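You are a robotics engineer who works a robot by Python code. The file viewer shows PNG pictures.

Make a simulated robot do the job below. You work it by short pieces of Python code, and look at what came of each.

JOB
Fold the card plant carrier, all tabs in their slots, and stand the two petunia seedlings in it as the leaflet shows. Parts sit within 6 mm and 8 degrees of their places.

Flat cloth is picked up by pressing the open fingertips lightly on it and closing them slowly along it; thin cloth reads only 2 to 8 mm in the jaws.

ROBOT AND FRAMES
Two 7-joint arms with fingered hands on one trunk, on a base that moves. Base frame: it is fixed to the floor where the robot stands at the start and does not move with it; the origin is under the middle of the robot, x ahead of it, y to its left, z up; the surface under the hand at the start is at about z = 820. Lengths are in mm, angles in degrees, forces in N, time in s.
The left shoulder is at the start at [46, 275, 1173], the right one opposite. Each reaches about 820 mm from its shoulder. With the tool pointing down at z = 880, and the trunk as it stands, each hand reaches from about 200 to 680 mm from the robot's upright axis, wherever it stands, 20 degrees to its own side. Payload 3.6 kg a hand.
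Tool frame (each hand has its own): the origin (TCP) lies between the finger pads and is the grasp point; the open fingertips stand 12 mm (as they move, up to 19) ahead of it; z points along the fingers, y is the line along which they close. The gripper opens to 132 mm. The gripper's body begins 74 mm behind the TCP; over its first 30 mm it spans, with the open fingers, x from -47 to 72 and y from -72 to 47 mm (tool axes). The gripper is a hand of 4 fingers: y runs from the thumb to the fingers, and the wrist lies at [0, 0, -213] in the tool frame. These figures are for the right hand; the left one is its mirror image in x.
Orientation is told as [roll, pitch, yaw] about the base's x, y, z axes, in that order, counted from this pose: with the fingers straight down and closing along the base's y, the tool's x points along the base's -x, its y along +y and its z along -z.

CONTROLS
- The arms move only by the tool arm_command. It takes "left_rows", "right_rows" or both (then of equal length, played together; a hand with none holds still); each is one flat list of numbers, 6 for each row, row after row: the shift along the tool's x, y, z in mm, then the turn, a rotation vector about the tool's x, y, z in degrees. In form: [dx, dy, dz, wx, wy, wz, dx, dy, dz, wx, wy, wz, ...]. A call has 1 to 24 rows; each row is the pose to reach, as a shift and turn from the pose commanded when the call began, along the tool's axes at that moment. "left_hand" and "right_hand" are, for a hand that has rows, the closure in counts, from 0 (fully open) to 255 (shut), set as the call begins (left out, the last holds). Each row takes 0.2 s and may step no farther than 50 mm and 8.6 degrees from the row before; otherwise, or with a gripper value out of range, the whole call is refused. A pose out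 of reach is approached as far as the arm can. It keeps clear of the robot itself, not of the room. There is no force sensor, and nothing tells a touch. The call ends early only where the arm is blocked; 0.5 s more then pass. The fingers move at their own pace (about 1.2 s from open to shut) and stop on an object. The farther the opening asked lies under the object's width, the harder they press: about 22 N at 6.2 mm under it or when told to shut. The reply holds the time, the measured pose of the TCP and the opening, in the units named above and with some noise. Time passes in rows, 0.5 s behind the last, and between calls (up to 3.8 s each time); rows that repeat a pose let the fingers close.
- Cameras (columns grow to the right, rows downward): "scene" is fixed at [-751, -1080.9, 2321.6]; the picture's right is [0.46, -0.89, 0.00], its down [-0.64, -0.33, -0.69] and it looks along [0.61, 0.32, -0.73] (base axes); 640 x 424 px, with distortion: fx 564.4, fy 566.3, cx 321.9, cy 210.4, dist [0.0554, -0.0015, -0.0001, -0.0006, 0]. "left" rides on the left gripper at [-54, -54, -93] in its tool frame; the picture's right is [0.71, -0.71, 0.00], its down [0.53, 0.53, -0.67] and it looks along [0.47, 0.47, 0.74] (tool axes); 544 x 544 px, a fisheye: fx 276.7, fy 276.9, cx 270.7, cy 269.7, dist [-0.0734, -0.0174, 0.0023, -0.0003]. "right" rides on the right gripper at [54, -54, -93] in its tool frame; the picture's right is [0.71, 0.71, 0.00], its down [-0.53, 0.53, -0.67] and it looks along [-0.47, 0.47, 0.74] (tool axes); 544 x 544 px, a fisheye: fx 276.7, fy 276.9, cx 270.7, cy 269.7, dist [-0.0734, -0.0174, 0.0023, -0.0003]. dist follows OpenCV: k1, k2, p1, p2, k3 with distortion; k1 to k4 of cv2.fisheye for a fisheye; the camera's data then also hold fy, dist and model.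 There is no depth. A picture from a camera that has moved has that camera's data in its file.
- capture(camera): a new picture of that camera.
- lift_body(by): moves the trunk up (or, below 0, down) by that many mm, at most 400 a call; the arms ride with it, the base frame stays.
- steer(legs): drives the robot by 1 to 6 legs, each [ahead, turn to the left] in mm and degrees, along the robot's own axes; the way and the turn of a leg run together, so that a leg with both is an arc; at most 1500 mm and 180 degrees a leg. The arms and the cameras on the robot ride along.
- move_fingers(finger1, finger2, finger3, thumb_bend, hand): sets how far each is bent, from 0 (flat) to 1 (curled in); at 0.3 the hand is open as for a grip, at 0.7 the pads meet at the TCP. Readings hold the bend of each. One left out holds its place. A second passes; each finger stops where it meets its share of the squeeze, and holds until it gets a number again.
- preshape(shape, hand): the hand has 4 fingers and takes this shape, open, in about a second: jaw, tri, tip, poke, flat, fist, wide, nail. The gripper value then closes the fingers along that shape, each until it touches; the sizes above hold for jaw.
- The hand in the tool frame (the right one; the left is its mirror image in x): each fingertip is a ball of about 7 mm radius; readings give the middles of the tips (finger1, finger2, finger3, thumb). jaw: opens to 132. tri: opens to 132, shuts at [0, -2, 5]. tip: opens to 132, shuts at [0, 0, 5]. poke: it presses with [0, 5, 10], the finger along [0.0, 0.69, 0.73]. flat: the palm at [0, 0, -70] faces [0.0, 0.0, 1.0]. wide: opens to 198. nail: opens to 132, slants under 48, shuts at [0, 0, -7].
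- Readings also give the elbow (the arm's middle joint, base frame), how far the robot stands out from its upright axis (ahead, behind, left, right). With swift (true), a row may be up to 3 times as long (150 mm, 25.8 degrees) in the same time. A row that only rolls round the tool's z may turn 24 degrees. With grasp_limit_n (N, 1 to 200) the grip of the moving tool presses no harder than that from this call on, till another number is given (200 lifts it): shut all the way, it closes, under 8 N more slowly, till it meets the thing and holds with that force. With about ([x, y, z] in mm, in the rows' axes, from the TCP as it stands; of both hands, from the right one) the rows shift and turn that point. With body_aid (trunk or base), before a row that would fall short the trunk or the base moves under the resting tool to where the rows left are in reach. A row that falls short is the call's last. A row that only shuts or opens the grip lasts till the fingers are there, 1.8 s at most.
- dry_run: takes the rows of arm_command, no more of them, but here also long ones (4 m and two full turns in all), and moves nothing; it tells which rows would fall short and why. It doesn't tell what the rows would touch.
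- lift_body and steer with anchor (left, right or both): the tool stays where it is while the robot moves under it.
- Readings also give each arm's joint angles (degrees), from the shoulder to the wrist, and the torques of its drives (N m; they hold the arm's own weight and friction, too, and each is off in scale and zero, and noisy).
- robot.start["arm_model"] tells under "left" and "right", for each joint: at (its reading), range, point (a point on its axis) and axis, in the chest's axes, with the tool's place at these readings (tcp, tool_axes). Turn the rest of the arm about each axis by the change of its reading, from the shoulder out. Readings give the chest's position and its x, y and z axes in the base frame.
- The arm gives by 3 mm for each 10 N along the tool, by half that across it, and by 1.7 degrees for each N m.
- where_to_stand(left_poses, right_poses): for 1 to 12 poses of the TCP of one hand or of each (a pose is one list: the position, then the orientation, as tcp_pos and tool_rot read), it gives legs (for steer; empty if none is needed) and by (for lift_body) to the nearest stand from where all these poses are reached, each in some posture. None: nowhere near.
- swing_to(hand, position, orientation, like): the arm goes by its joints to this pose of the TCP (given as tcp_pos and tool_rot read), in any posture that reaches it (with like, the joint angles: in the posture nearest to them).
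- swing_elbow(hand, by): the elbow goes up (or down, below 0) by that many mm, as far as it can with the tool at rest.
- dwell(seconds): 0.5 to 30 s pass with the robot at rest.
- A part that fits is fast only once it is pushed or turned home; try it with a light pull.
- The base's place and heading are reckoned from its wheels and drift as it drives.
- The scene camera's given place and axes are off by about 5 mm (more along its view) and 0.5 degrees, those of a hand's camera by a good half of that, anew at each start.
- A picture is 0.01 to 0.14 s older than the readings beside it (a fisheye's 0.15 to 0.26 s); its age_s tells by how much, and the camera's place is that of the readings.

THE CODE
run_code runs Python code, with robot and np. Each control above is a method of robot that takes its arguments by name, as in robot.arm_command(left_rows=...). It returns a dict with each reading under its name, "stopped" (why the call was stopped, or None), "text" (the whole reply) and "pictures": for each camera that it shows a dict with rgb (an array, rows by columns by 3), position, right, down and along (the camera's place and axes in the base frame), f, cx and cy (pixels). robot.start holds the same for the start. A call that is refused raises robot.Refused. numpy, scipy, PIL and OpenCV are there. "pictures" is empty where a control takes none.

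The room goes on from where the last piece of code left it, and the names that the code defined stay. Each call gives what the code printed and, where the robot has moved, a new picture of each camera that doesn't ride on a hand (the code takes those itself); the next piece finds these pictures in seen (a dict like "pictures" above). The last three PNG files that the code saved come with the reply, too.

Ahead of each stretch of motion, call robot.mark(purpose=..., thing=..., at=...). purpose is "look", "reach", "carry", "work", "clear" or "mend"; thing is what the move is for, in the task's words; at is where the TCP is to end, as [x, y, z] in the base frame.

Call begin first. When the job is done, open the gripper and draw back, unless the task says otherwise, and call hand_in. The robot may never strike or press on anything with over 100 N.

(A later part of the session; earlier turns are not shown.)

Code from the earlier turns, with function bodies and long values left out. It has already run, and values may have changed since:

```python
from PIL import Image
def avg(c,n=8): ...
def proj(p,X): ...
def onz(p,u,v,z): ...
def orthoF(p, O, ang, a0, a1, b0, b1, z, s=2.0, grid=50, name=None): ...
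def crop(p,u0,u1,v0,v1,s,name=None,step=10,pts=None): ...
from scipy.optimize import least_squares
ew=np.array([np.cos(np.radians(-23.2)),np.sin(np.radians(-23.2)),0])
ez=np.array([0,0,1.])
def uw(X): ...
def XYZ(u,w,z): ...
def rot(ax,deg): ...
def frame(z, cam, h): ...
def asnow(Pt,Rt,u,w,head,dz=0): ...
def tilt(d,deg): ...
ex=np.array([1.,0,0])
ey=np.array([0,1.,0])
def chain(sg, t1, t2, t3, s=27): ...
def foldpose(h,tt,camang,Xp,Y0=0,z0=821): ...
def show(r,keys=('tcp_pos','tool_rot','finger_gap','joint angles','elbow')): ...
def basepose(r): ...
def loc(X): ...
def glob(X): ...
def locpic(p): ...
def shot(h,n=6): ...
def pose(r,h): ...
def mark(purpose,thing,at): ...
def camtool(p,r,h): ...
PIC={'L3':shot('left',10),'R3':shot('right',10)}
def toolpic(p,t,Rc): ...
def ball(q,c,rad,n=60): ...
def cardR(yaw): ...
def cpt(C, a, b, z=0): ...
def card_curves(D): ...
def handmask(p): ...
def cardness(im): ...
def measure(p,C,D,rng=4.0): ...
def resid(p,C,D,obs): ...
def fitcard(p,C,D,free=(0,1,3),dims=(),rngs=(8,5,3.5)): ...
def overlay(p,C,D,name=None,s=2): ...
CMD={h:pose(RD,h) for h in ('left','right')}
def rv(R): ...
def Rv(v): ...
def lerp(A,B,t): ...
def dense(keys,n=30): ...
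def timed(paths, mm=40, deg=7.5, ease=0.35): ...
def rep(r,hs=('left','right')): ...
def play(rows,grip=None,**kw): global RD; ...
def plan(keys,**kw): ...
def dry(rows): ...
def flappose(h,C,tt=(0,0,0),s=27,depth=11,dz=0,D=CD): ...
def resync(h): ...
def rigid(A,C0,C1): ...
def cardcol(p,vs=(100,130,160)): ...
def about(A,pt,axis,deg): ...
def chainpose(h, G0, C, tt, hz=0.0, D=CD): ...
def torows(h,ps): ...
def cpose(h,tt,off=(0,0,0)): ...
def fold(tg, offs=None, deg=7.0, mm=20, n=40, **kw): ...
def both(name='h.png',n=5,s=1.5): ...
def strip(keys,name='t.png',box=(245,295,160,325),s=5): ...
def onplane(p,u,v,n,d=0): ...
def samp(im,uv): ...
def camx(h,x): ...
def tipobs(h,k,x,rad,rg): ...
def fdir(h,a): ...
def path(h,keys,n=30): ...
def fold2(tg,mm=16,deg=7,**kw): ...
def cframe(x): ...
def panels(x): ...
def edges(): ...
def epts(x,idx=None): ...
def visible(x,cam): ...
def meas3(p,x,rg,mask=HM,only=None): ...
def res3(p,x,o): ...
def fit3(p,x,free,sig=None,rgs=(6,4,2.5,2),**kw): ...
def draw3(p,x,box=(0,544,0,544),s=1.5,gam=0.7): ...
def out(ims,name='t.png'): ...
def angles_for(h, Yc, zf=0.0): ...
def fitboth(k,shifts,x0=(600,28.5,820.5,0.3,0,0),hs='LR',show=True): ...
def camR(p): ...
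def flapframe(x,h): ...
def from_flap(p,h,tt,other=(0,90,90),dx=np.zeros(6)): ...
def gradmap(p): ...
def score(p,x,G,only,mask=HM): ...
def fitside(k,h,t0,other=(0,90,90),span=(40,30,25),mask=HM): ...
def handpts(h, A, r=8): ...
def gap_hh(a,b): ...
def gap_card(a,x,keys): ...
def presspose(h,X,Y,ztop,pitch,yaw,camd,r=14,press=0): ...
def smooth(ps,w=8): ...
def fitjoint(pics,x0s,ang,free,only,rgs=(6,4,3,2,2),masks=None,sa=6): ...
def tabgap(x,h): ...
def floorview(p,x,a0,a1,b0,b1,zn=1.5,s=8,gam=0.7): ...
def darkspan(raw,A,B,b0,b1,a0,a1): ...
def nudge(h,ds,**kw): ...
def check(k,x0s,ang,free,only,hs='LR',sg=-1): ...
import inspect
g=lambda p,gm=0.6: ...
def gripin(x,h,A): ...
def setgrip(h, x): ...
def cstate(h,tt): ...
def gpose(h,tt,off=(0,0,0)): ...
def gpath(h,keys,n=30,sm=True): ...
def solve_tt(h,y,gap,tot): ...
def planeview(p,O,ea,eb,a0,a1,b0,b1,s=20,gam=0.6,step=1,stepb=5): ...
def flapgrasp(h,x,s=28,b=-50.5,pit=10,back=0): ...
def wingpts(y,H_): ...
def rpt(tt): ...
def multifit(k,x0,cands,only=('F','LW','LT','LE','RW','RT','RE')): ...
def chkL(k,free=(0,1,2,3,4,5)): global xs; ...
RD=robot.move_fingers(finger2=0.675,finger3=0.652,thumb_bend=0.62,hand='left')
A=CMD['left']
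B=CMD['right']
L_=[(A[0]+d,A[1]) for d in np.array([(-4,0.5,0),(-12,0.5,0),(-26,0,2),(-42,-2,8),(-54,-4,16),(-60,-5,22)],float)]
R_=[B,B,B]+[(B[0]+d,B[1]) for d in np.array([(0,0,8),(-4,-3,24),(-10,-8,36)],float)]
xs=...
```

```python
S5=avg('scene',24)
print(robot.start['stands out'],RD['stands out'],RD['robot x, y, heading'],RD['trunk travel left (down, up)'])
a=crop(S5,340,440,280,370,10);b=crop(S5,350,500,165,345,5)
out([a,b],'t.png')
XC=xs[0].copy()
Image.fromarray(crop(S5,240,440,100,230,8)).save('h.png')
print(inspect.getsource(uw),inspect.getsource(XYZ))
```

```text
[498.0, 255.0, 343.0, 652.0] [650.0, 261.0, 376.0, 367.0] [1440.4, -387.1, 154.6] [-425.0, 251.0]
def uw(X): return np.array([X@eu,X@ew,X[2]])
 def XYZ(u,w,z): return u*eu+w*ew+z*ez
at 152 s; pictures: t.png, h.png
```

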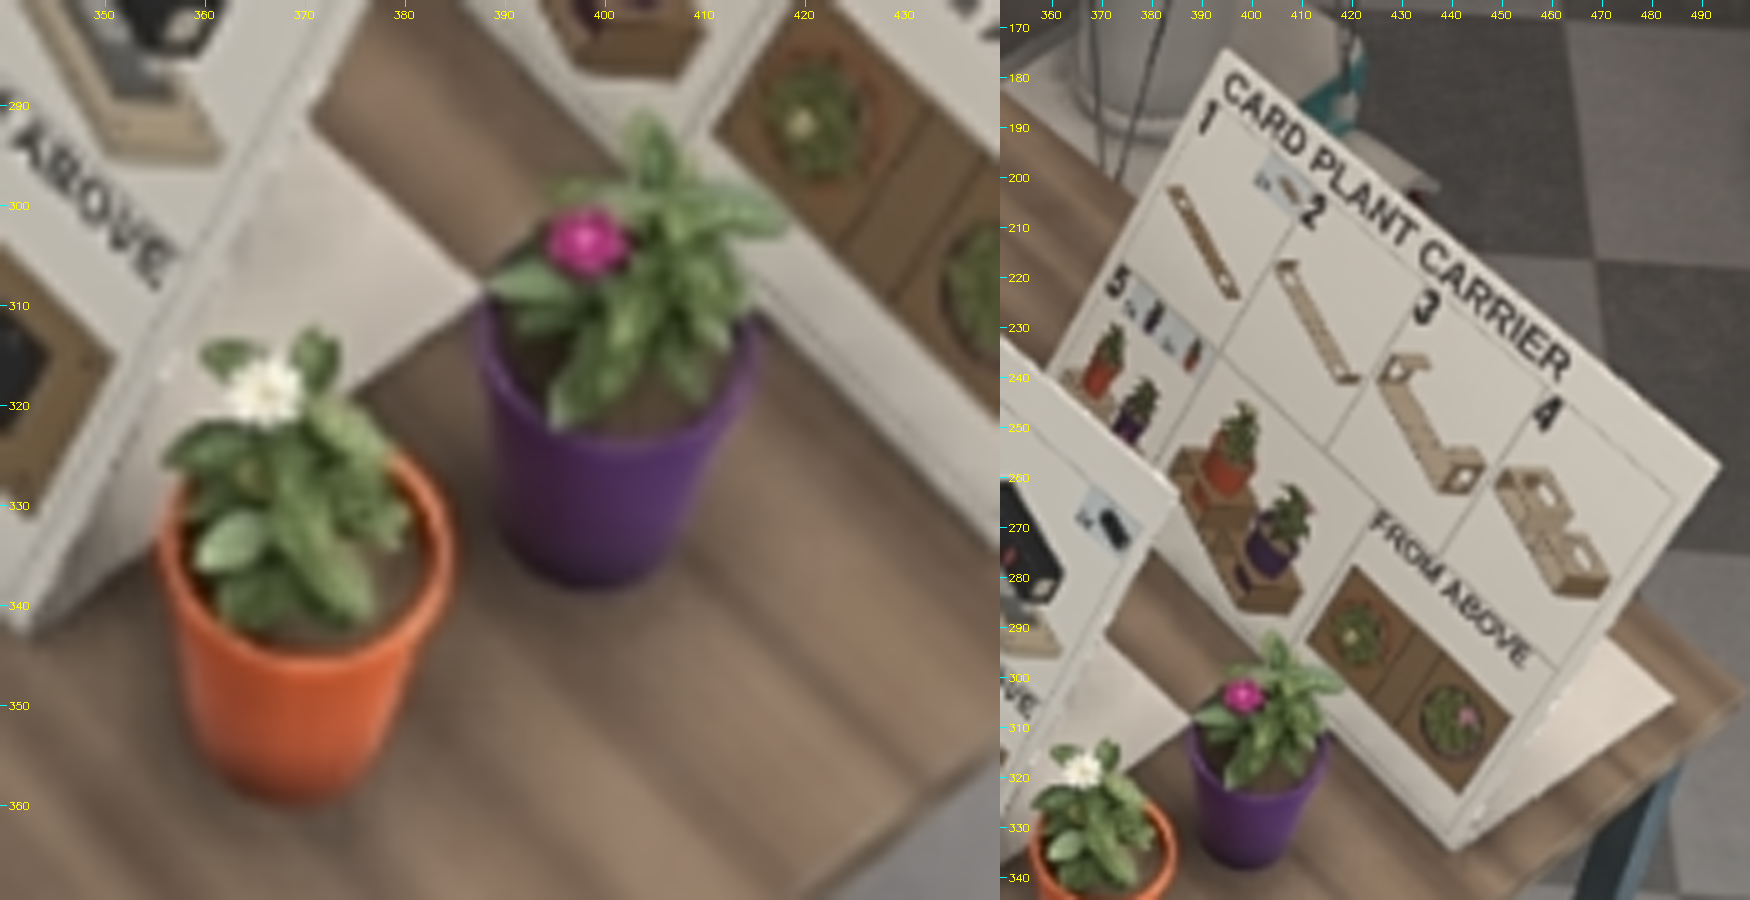

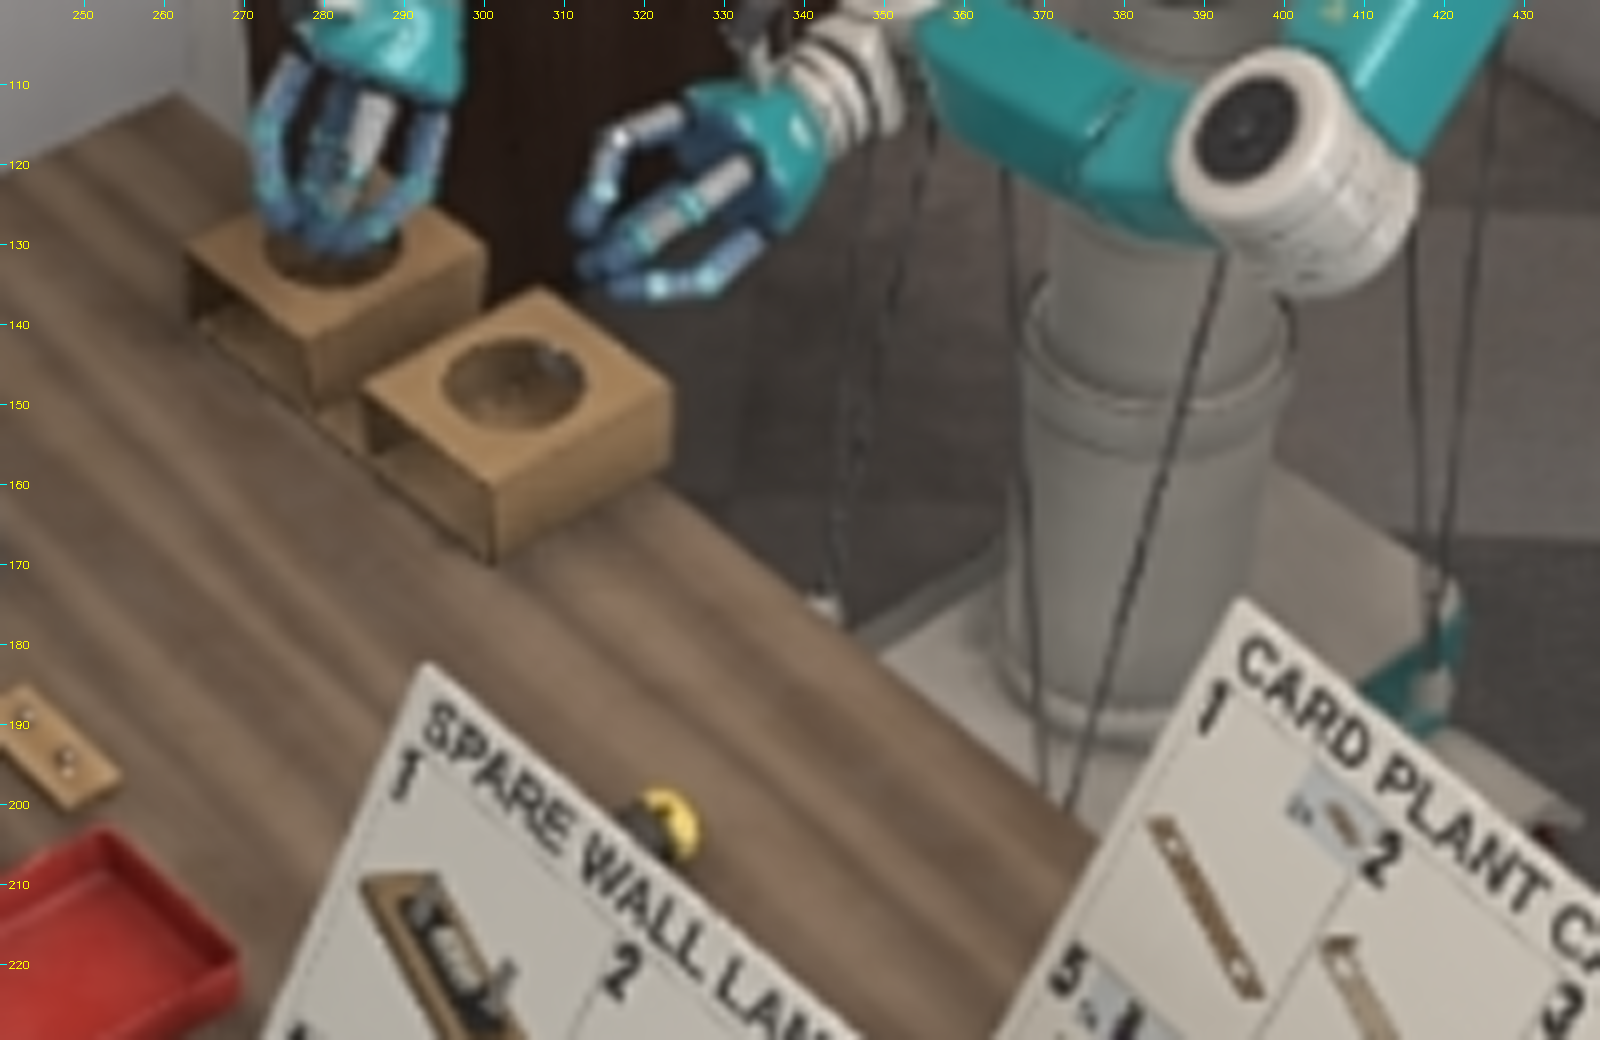

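```python
# carrier corners in the scene picture (top faces z=873.5), card coords (y,b)
cp=[((263.0,130.0),(-122.8-3,57.7)),((278.3,141.0),(-21.5-3,57.7)),((300.3,130.0),(-21.5-3,-57.7)),((284.8,147.0),(20,57.7)),((301.5,159.3),(122.8,57.7)),((323.5,147.3),(122.8,-57.7)),((307.0,135.0),(20,-57.7))]
T_=np.array([onz(S5,u,v,873.5) for (u,v),_ in cp]);O,Rc=cframe(XC);Lc=np.array([O+yb[0]*Rc[:,1]+yb[1]*Rc[:,0] for _,yb in cp])
f=lambda q:((T_[:,:2]@rot(ez,q[2])[:2,:2].T+q[:2])-Lc[:,:2]).ravel()
s=least_squares(f,[1000,0,-155]);print(s.x,s.fun.round(1))
print('w axis in local',np.degrees(np.arctan2(*(rot(ez,s.x[2])@ew)[[1,0]])))
TQ=s.x.copy()
def t2l(X): return rot(ez,TQ[2])@np.asarray(X,float)+np.r_[TQ[:2],0]
for nm,(u,w) in dict(backL=(440,830),backR=(-855,830),frontR=(-855,285),orange=(-725,383),purple=(-732,498),leaf=(-815,740),leaf2=(-815,590),tab2a=(-1745,430),tab2b=(-1745,880),cab=(-550,1720),cab2=(-1400,1720),bin=(-285,2026)).items(): print(nm,t2l(XYZ(u,w,820)).round(0))
def circ(c,r,z,n=72): t=np.linspace(0,2*np.pi,n);return np.c_[c[0]+r*np.cos(t),c[1]+r*np.sin(t),np.full(n,z)]
ims=[]
def fitpot(top,bot):
    def f(q):
        a=proj(S5,circ(q[:2],q[2],820+q[3],720));b=proj(S5,circ(q[:2],q[4],820,720))
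        return [np.linalg.norm(a-p_,axis=1).min() for p_ in top]+[np.linalg.norm(b-p_,axis=1).min() for p_ in bot]
    c0=onz(S5,*np.mean(bot,0)+[0,-4],820);s=least_squares(f,[c0[0],c0[1],43,85,28]);print(s.x,uw(np.r_[s.x[:2],0]),t2l(np.r_[s.x[:2],820]),np.round(s.fun,2));return s.x
PO=fitpot([(355.3,334),(385,334.5),(371,346.8),(360,343),(381,342.5),(380,324.8)],[(369,360.2),(362,357.8),(376,357),(359.2,353.5)])
PU=fitpot([(387,312),(415.6,313),(402,324.8),(391.5,321),(412,320.5)],[(399,338.8),(392,336),(405.5,336),(389.5,332)])
pts=np.vstack([proj(S5,circ(q[:2],r_,z_,36)) for q in (PO,PU) for r_,z_ in ((q[2],820+q[3]),(q[4],820))]+[proj(S5,np.array([[*q[:2],z_] for z_ in range(900,1021,20)])) for q in (PO,PU)])
crop(S5,340,440,280,370,10,'t.png',pts=pts);
```

```text
[1369.81  182.78 -157.66] [ 0.8  4.1 -3.1 -1.7  1.6  2.5  0.3 -0.3 -2.8 -3.8  1.6 -1.3  1.6  0.4]
w axis in local 179.14436661965524
backL [ 533. -245.  820.]
backR [ 553. 1050.  820.]
frontR [1098. 1042.  820.]
orange [998. 913. 820.]
purple [883. 922. 820.]
leaf [ 642. 1009.  820.]
leaf2 [ 792. 1007.  820.]
tab2a [ 966. 1934.  820.]
tab2b [ 516. 1941.  820.]
cab [-342.  758.  820.]
cab2 [-329. 1608.  820.]
bin [-652.  498.  820.]
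[  66.34 -810.73   41.63   99.89   27.64] [-719.04  380.35    0.  ] [1000.24  907.42  820.  ] [0.11 0.15 0.05 0.24 0.45 0.06 0.03 0.06 0.23 0.19]
[ 172.48 -862.55   41.16   99.54   27.02] [-724.86  498.33    0.  ] [882.37 915.   820.  ] [0.02 0.22 0.12 0.33 0.63 0.14 0.14 0.25 0.25]
at 152 s; pictures: t.png
```

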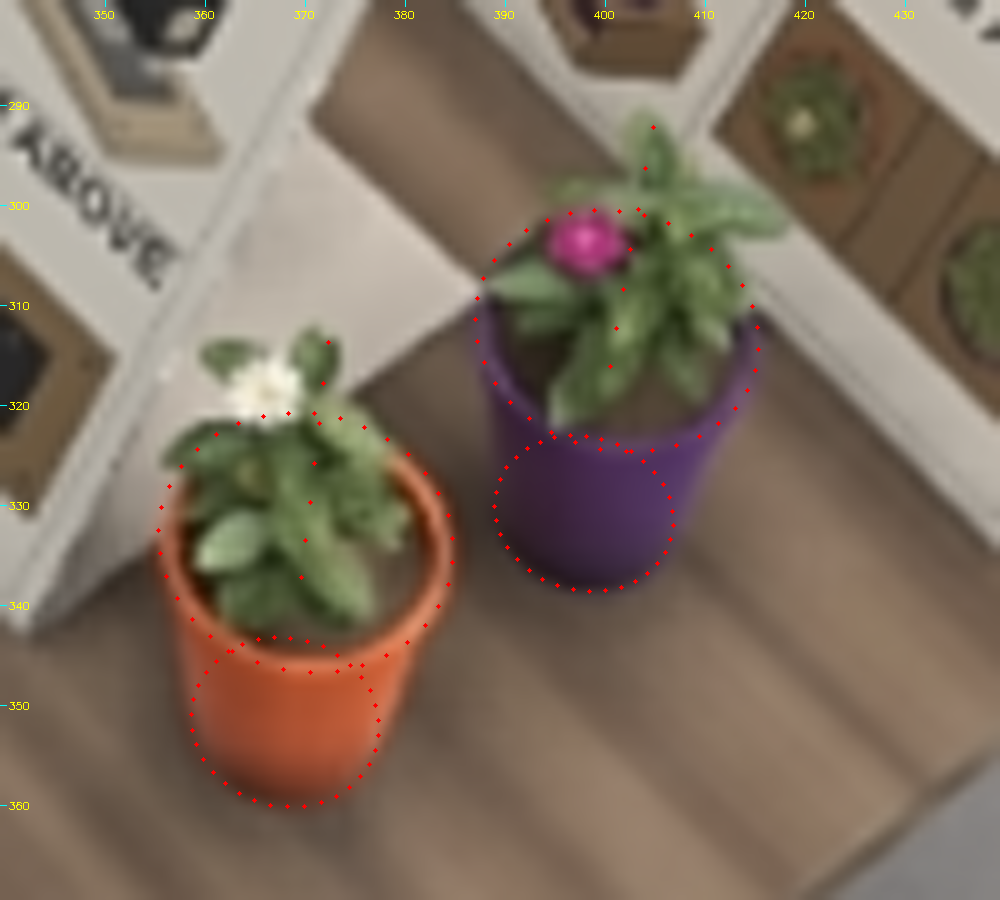

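```python
mark('clear','card plant carrier',CMD['left'][0]+[0,0,200])
RD=robot.lift_body(by=200);show(RD)
for h in ('left','right'): resync(h);print(h,CMD[h][0],loc(RD[h+'_elbow']))
bp=loc(np.r_[RD['robot x, y, heading'][:2],0]);bh=RD['robot x, y, heading'][2]-152.1;print(bp,bh,loc(RD['chest position']))
def relpose(h,x,y,z,pitch,yaw=0):
    b=RD['robot x, y, heading'];bp=loc(np.r_[b[:2],0]);Rb=rot(ez,b[2]-152.1)
    return bp+Rb@np.array([x,y,z],float),frame(Rb@rot(ez,yaw)@rot(ey,pitch)@ex,ez,h)
TP={'left':relpose('left',540,170,1190,15),'right':relpose('right',540,-170,1190,15)}
rows=plan({h:[TP[h]] for h in TP},mm=35,deg=7.5);print(len(rows['left']));dry(rows)
```

```text
t 155.4 stopped None base [1440.4, -387.1, 154.6] out [649.0, 261.0, 378.0, 366.0]
  left [982.3, -211.8, 1064.2] [-76.2, -42.8, -125.4] 5.8 [51.0, 19.6, -86.6, 102.1, -29.2, -93.6, -124.4] [1045.8, -559.4, 1161.5]
  right [889.4, -92.2, 1118.0] [-28.8, 25.8, -67.6] 16.1 [80.3, 24.3, -76.5, 75.3, 49.7, -64.8, -158.5] [1256.5, 33.1, 1325.7]
left [ 488.33   56.92 1064.2 ] [ 269.55  334.4  1161.5 ]
right [ 626.39   -5.31 1118.  ] [ 360.59 -287.82 1325.7 ]
[ 1.45 -2.52  0.  ] 2.5 [   4.16   -1.87 1346.4 ]
8
every row is in reach
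left fingertips at the last pose, as now bent (base frame): [[874.0, -312.0, 1194.0], [875.0, -316.0, 1181.0], [883.0, -299.0, 1179.0], [880.0, -293.0, 1203.0]]
right fingertips at the last pose, as now bent (base frame): [[1024.0, 10.0, 1198.0], [1028.0, 9.0, 1178.0], [1020.0, -11.0, 1178.0], [1015.0, -8.0, 1199.0]]
at 155 s; pictures: scene
```

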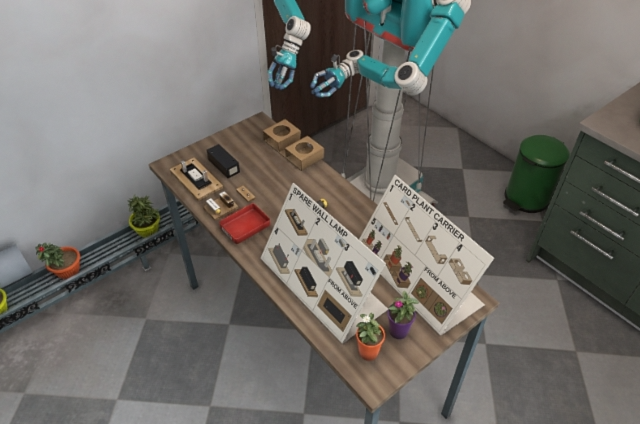

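```python
mark('reach','petunia seedlings',[940,1000,950])
r=play(rows,grip={'left':0,'right':0});print(RD['stands out'])
l,r_=both('h.png',4,1.7);PIC['L56'],PIC['R56']=l,r_
```

```text
t 157.3 stopped: None
  left [ 533.25  190.69 1191.7 ] err [-0.26 -0.19  1.7 ] [ 0.18 -0.23 -0.36] gap 131.7 q [  59.   49.  -72.  125.   -6.  -85. -134.] elb [ 266.  464. 1269.]
      tips [[-71.7, 0.0, 4.8], [-0.6, 73.0, 4.0], [72.7, 0.0, 5.3], [-0.6, -72.8, 6.1]] tq [10.52, 5.05, 5.14, 2.25, -0.64, -0.18, -0.01]
  right [ 547.19 -149.99 1189.4 ] err [-1.16 -1.19 -0.6 ] [-0.06 -0.21  0.06] gap 130.7 q [  69.   51.  -83.  124.   -3.  -86. -124.] elb [ 317. -438. 1312.]
      tips [[73.3, -0.3, 5.3], [-0.6, 72.5, 5.6], [-73.0, -0.3, 5.0], [0.1, -72.0, 5.5]] tq [13.86, 2.43, 4.61, 1.01, -0.48, -0.39, -0.07]
[564.0, 261.0, 516.0, 518.0]
at 157 s; pictures: scene, h.png
```

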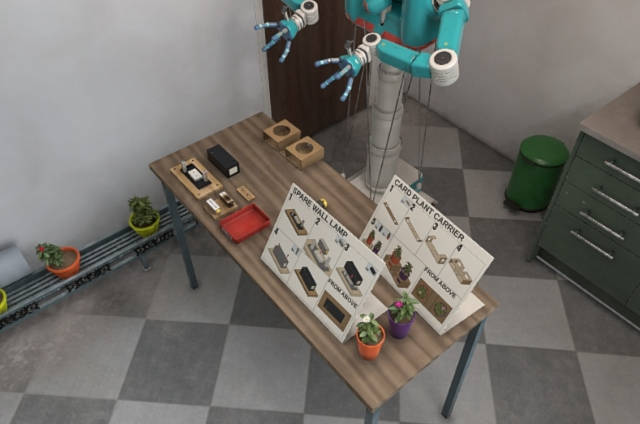

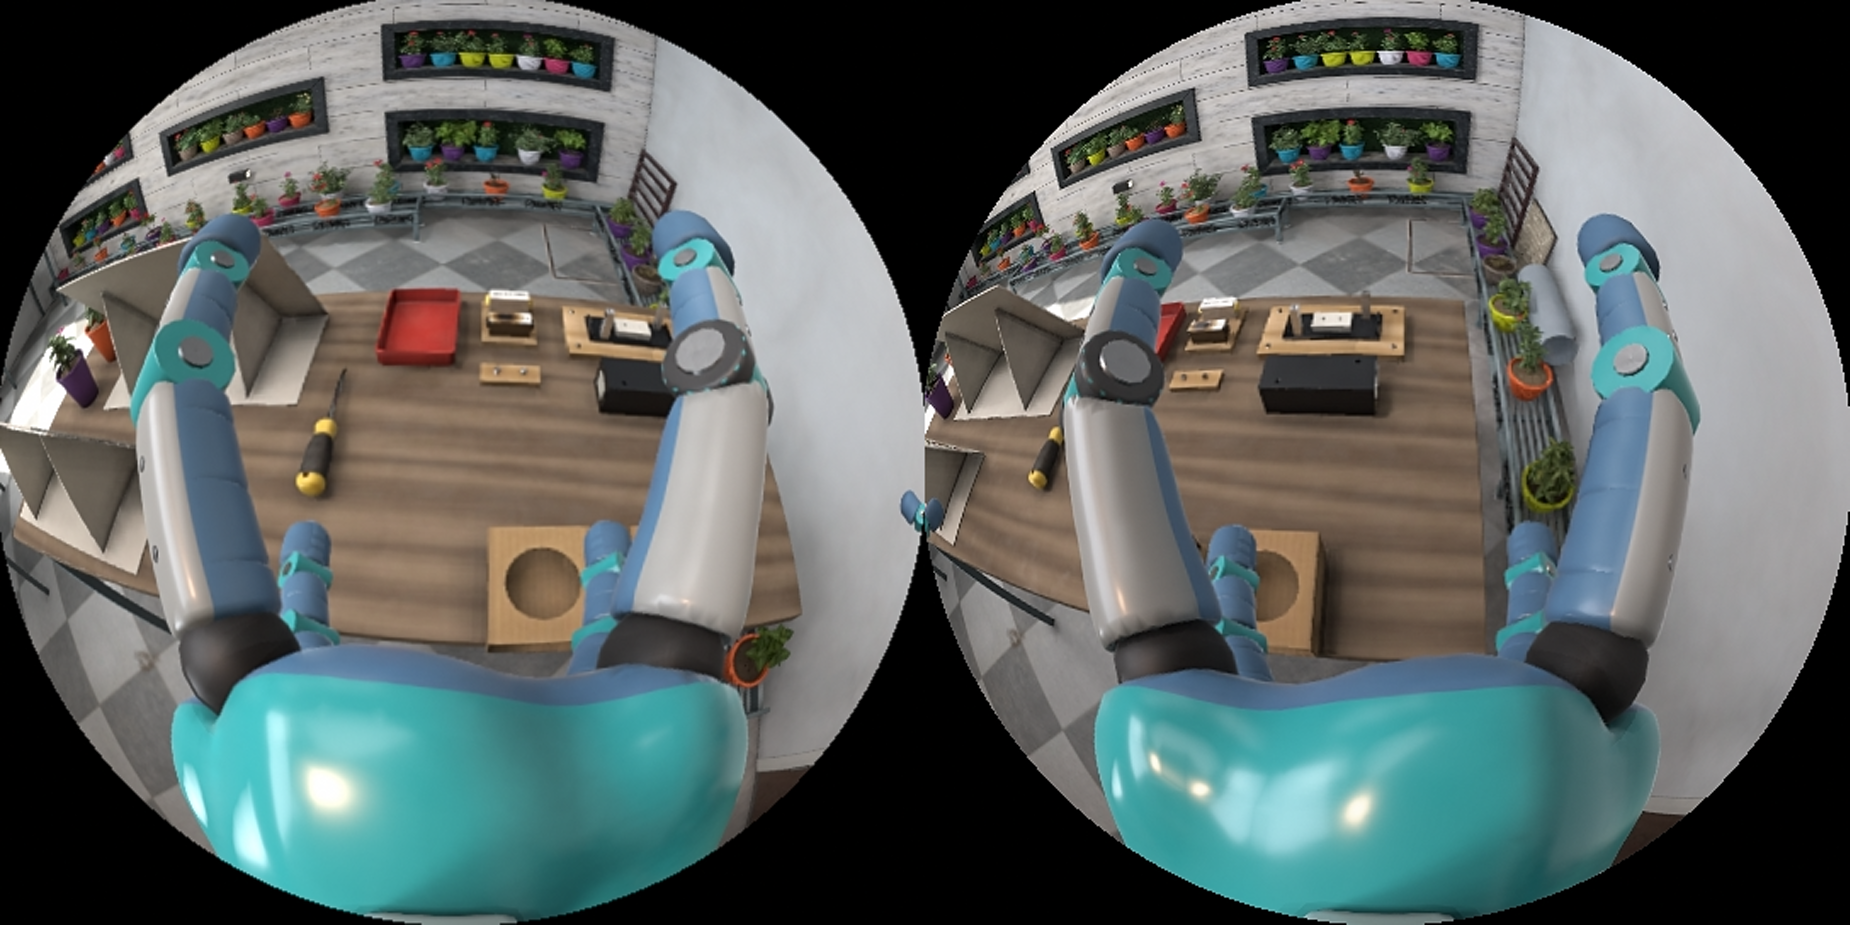

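```python
def base(): b=RD['robot x, y, heading'];return np.r_[loc(np.r_[b[:2],0])[:2],(b[2]-152.1+180)%360-180]
mark('reach','petunia seedlings',[940,1000,950])
RD=robot.steer(legs=[[192,83.5],[880,0]]);show(RD);print(base())
for h in ('left','right'): resync(h)
```

```text
t 166.2 stopped None base [744.8, -1155.4, -124.6] out [564.0, 258.0, 515.0, 519.0]
  left [580.6, -1693.8, 1192.9] [-69.4, -43.0, -49.3] 131.7 [59.4, 49.1, -72.1, 124.6, -5.4, -85.3, -133.7] [957.8, -1646.9, 1270.3]
  right [300.7, -1501.5, 1189.9] [-69.8, 43.1, -20.3] 130.7 [68.6, 51.2, -83.1, 124.5, -3.2, -85.5, -123.9] [209.5, -1144.1, 1307.7]
[ 256.68 1001.97   83.3 ]
at 166 s; pictures: scene
```

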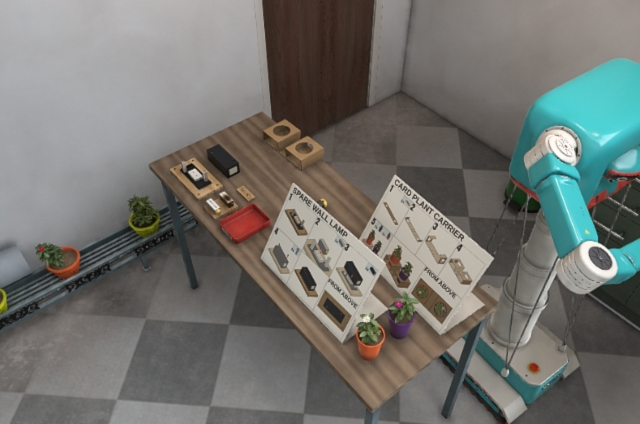

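```python
l,r_=both('h.png',4,1.7);PIC['L57'],PIC['R57']=l,r_
out([orthoF(p_,[0,0],0,-600,1300,700,2400,820,s=0.48,grid=200) for p_ in (l,r_)])
```

```text
at 166 s; pictures: h.png, t.png
```

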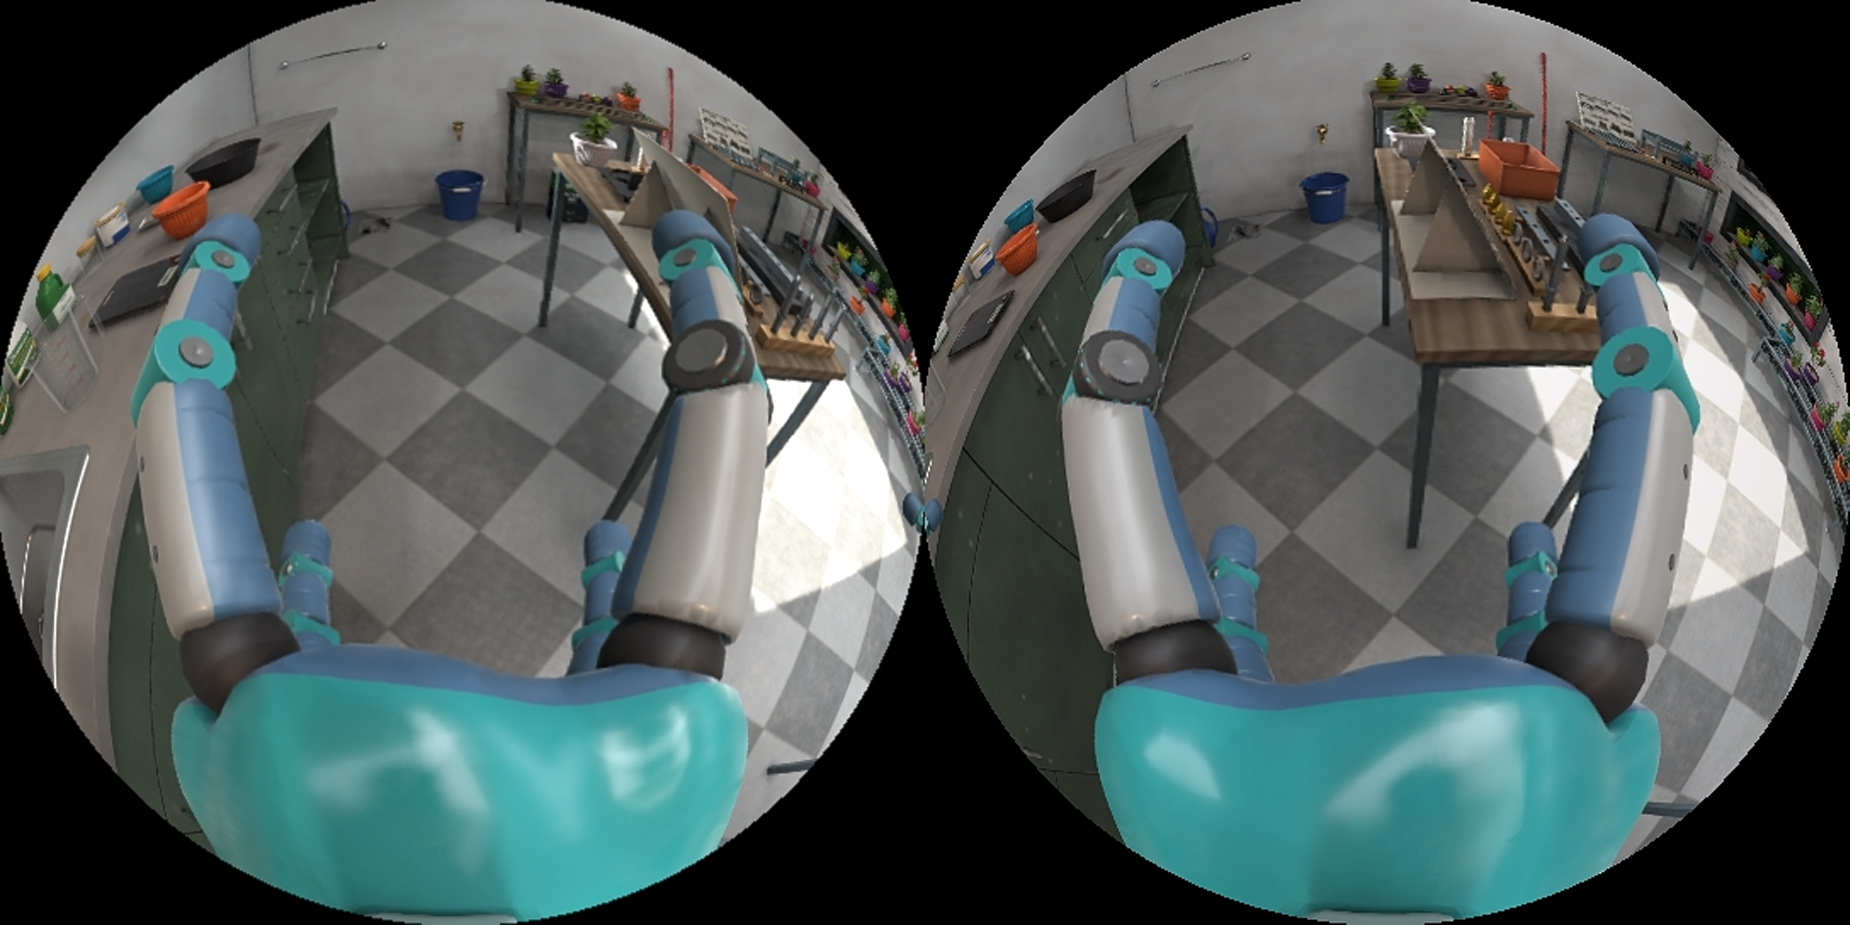

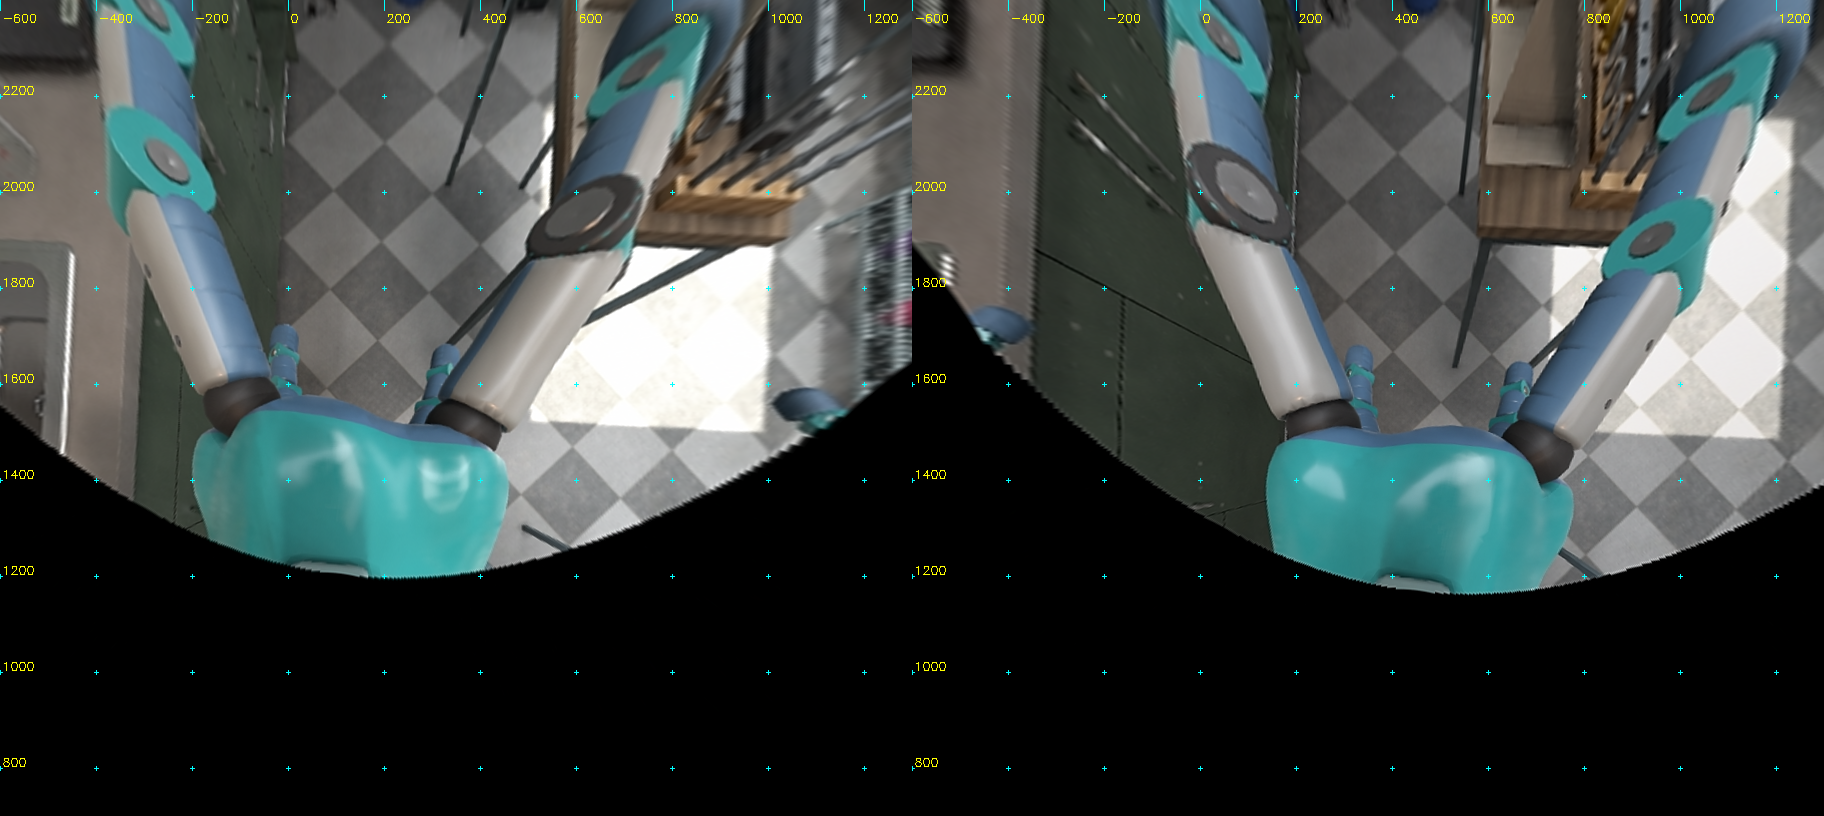

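```python
S6=avg('scene',10)
a=crop(g(S6,0.7),410,610,280,424,7)
Image.fromarray(a).save('t.png')
# floor-level ortho in the local frame
def orthoS(p,z,x0,x1,y0,y1,s=0.9):
    q=dict(p);Rq=rot(ez,TQ[2]);q['position']=t2l(p['position'])
    for k in ('right','down','along'): q[k]=Rq@p[k]
    return orthoF(g(q,0.7),[0,0],0,x0,x1,y0,y1,z,s=s,grid=100),q
out([orthoS(S6,z_,-300,750,550,1500,0.85)[0] for z_ in (0,150)],'h.png')
```

```text
at 166 s; pictures: t.png, h.png
```

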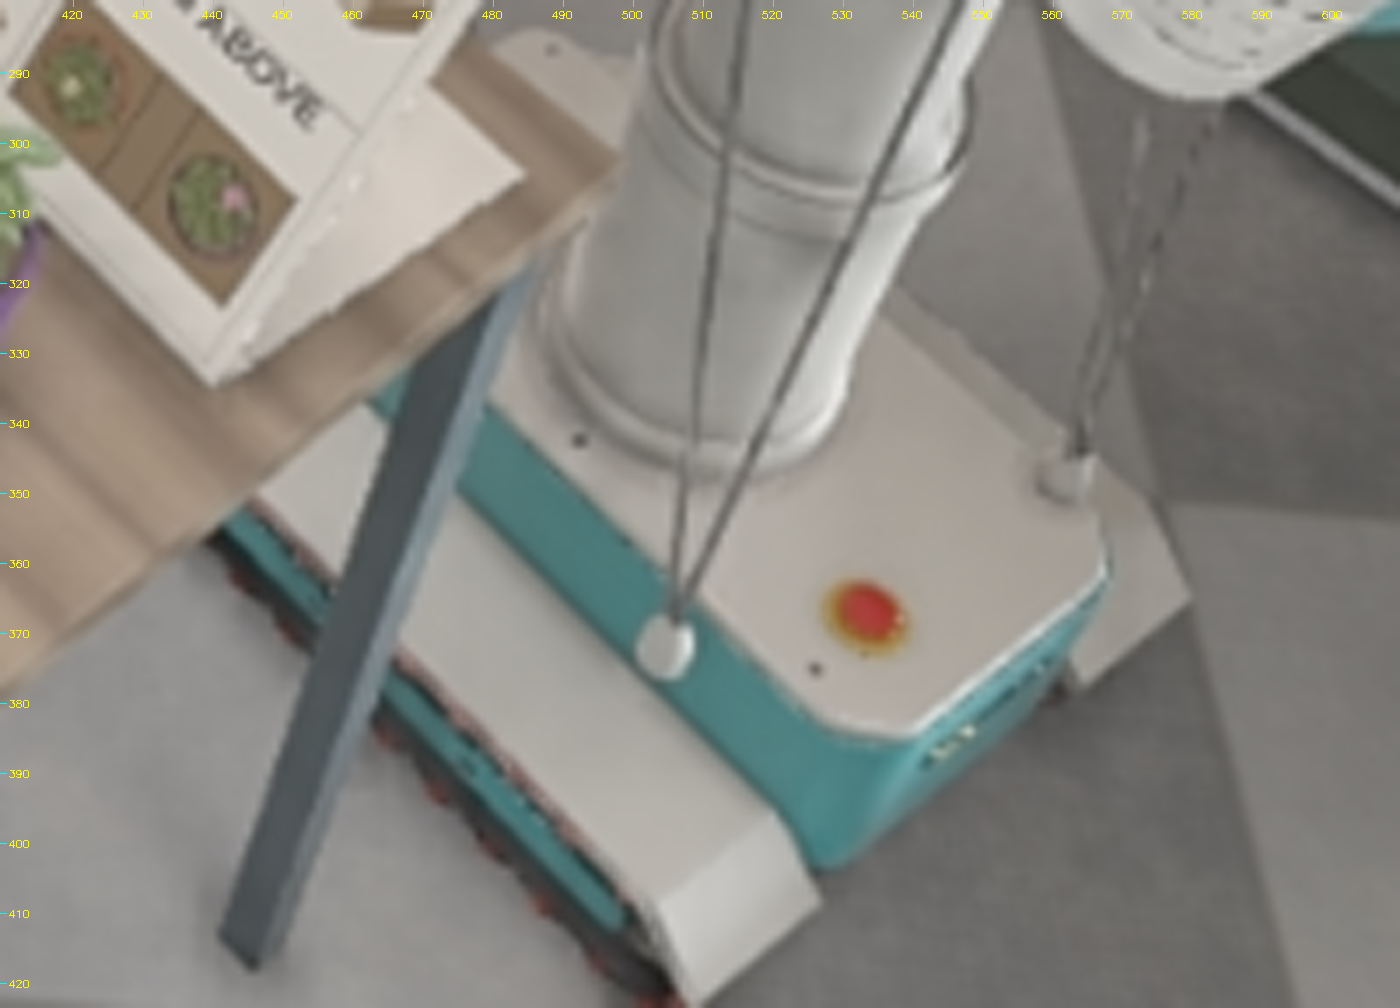

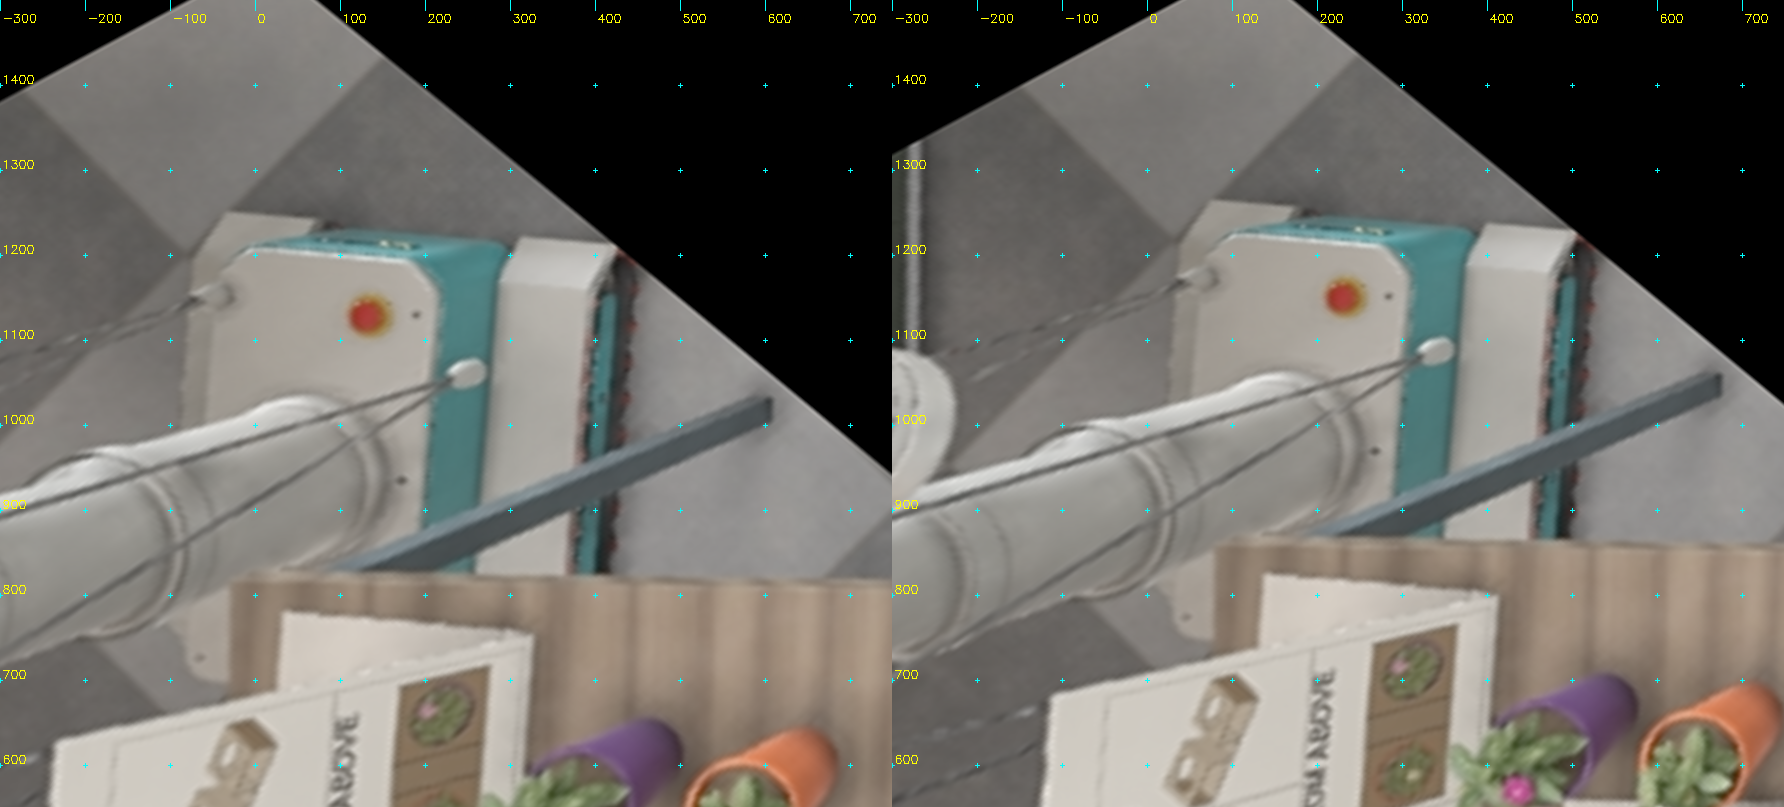

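```python
mark('reach','petunia seedlings',[940,950,1190])
RD=robot.steer(legs=[[200,0],[470,-86],[385,0],[0,-90]]);show(RD);print(base())
for h in ('left','right'): resync(h)
```

```text
t 178.1 stopped None base [-220.4, -1183.9, 64.5] out [560.0, 256.0, 515.0, 520.0]
  left [-142.1, -629.4, 1192.7] [-69.7, -43.3, 140.1] 131.7 [59.4, 48.7, -72.2, 124.5, -5.5, -85.5, -133.7] [-507.0, -730.6, 1267.3]
  right [166.4, -775.3, 1191.8] [-70.1, 43.0, 168.6] 130.7 [68.5, 51.7, -83.1, 124.7, -3.3, -85.2, -123.8] [317.5, -1112.1, 1312.6]
[1096.36 1478.81  -87.6 ]
at 178 s; pictures: scene
```

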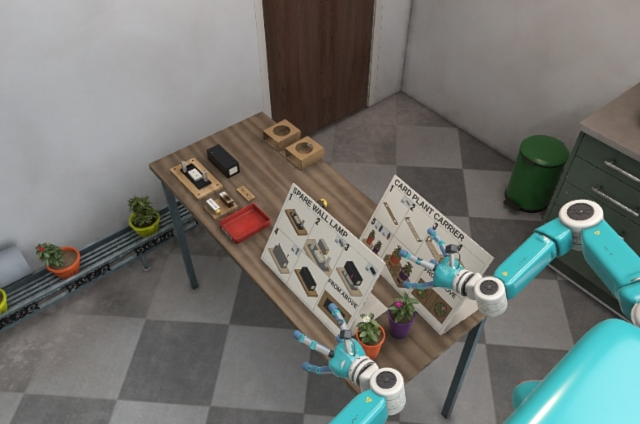

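```python
l,r_=both('h.png',10,1.7);PIC['L58'],PIC['R58']=l,r_
out([orthoF(p_,[0,0],180,-1300,-500,-1200,-500,820,s=1.1,grid=100) for p_ in (l,r_)])
```

```text
at 178 s; pictures: h.png, t.png
```

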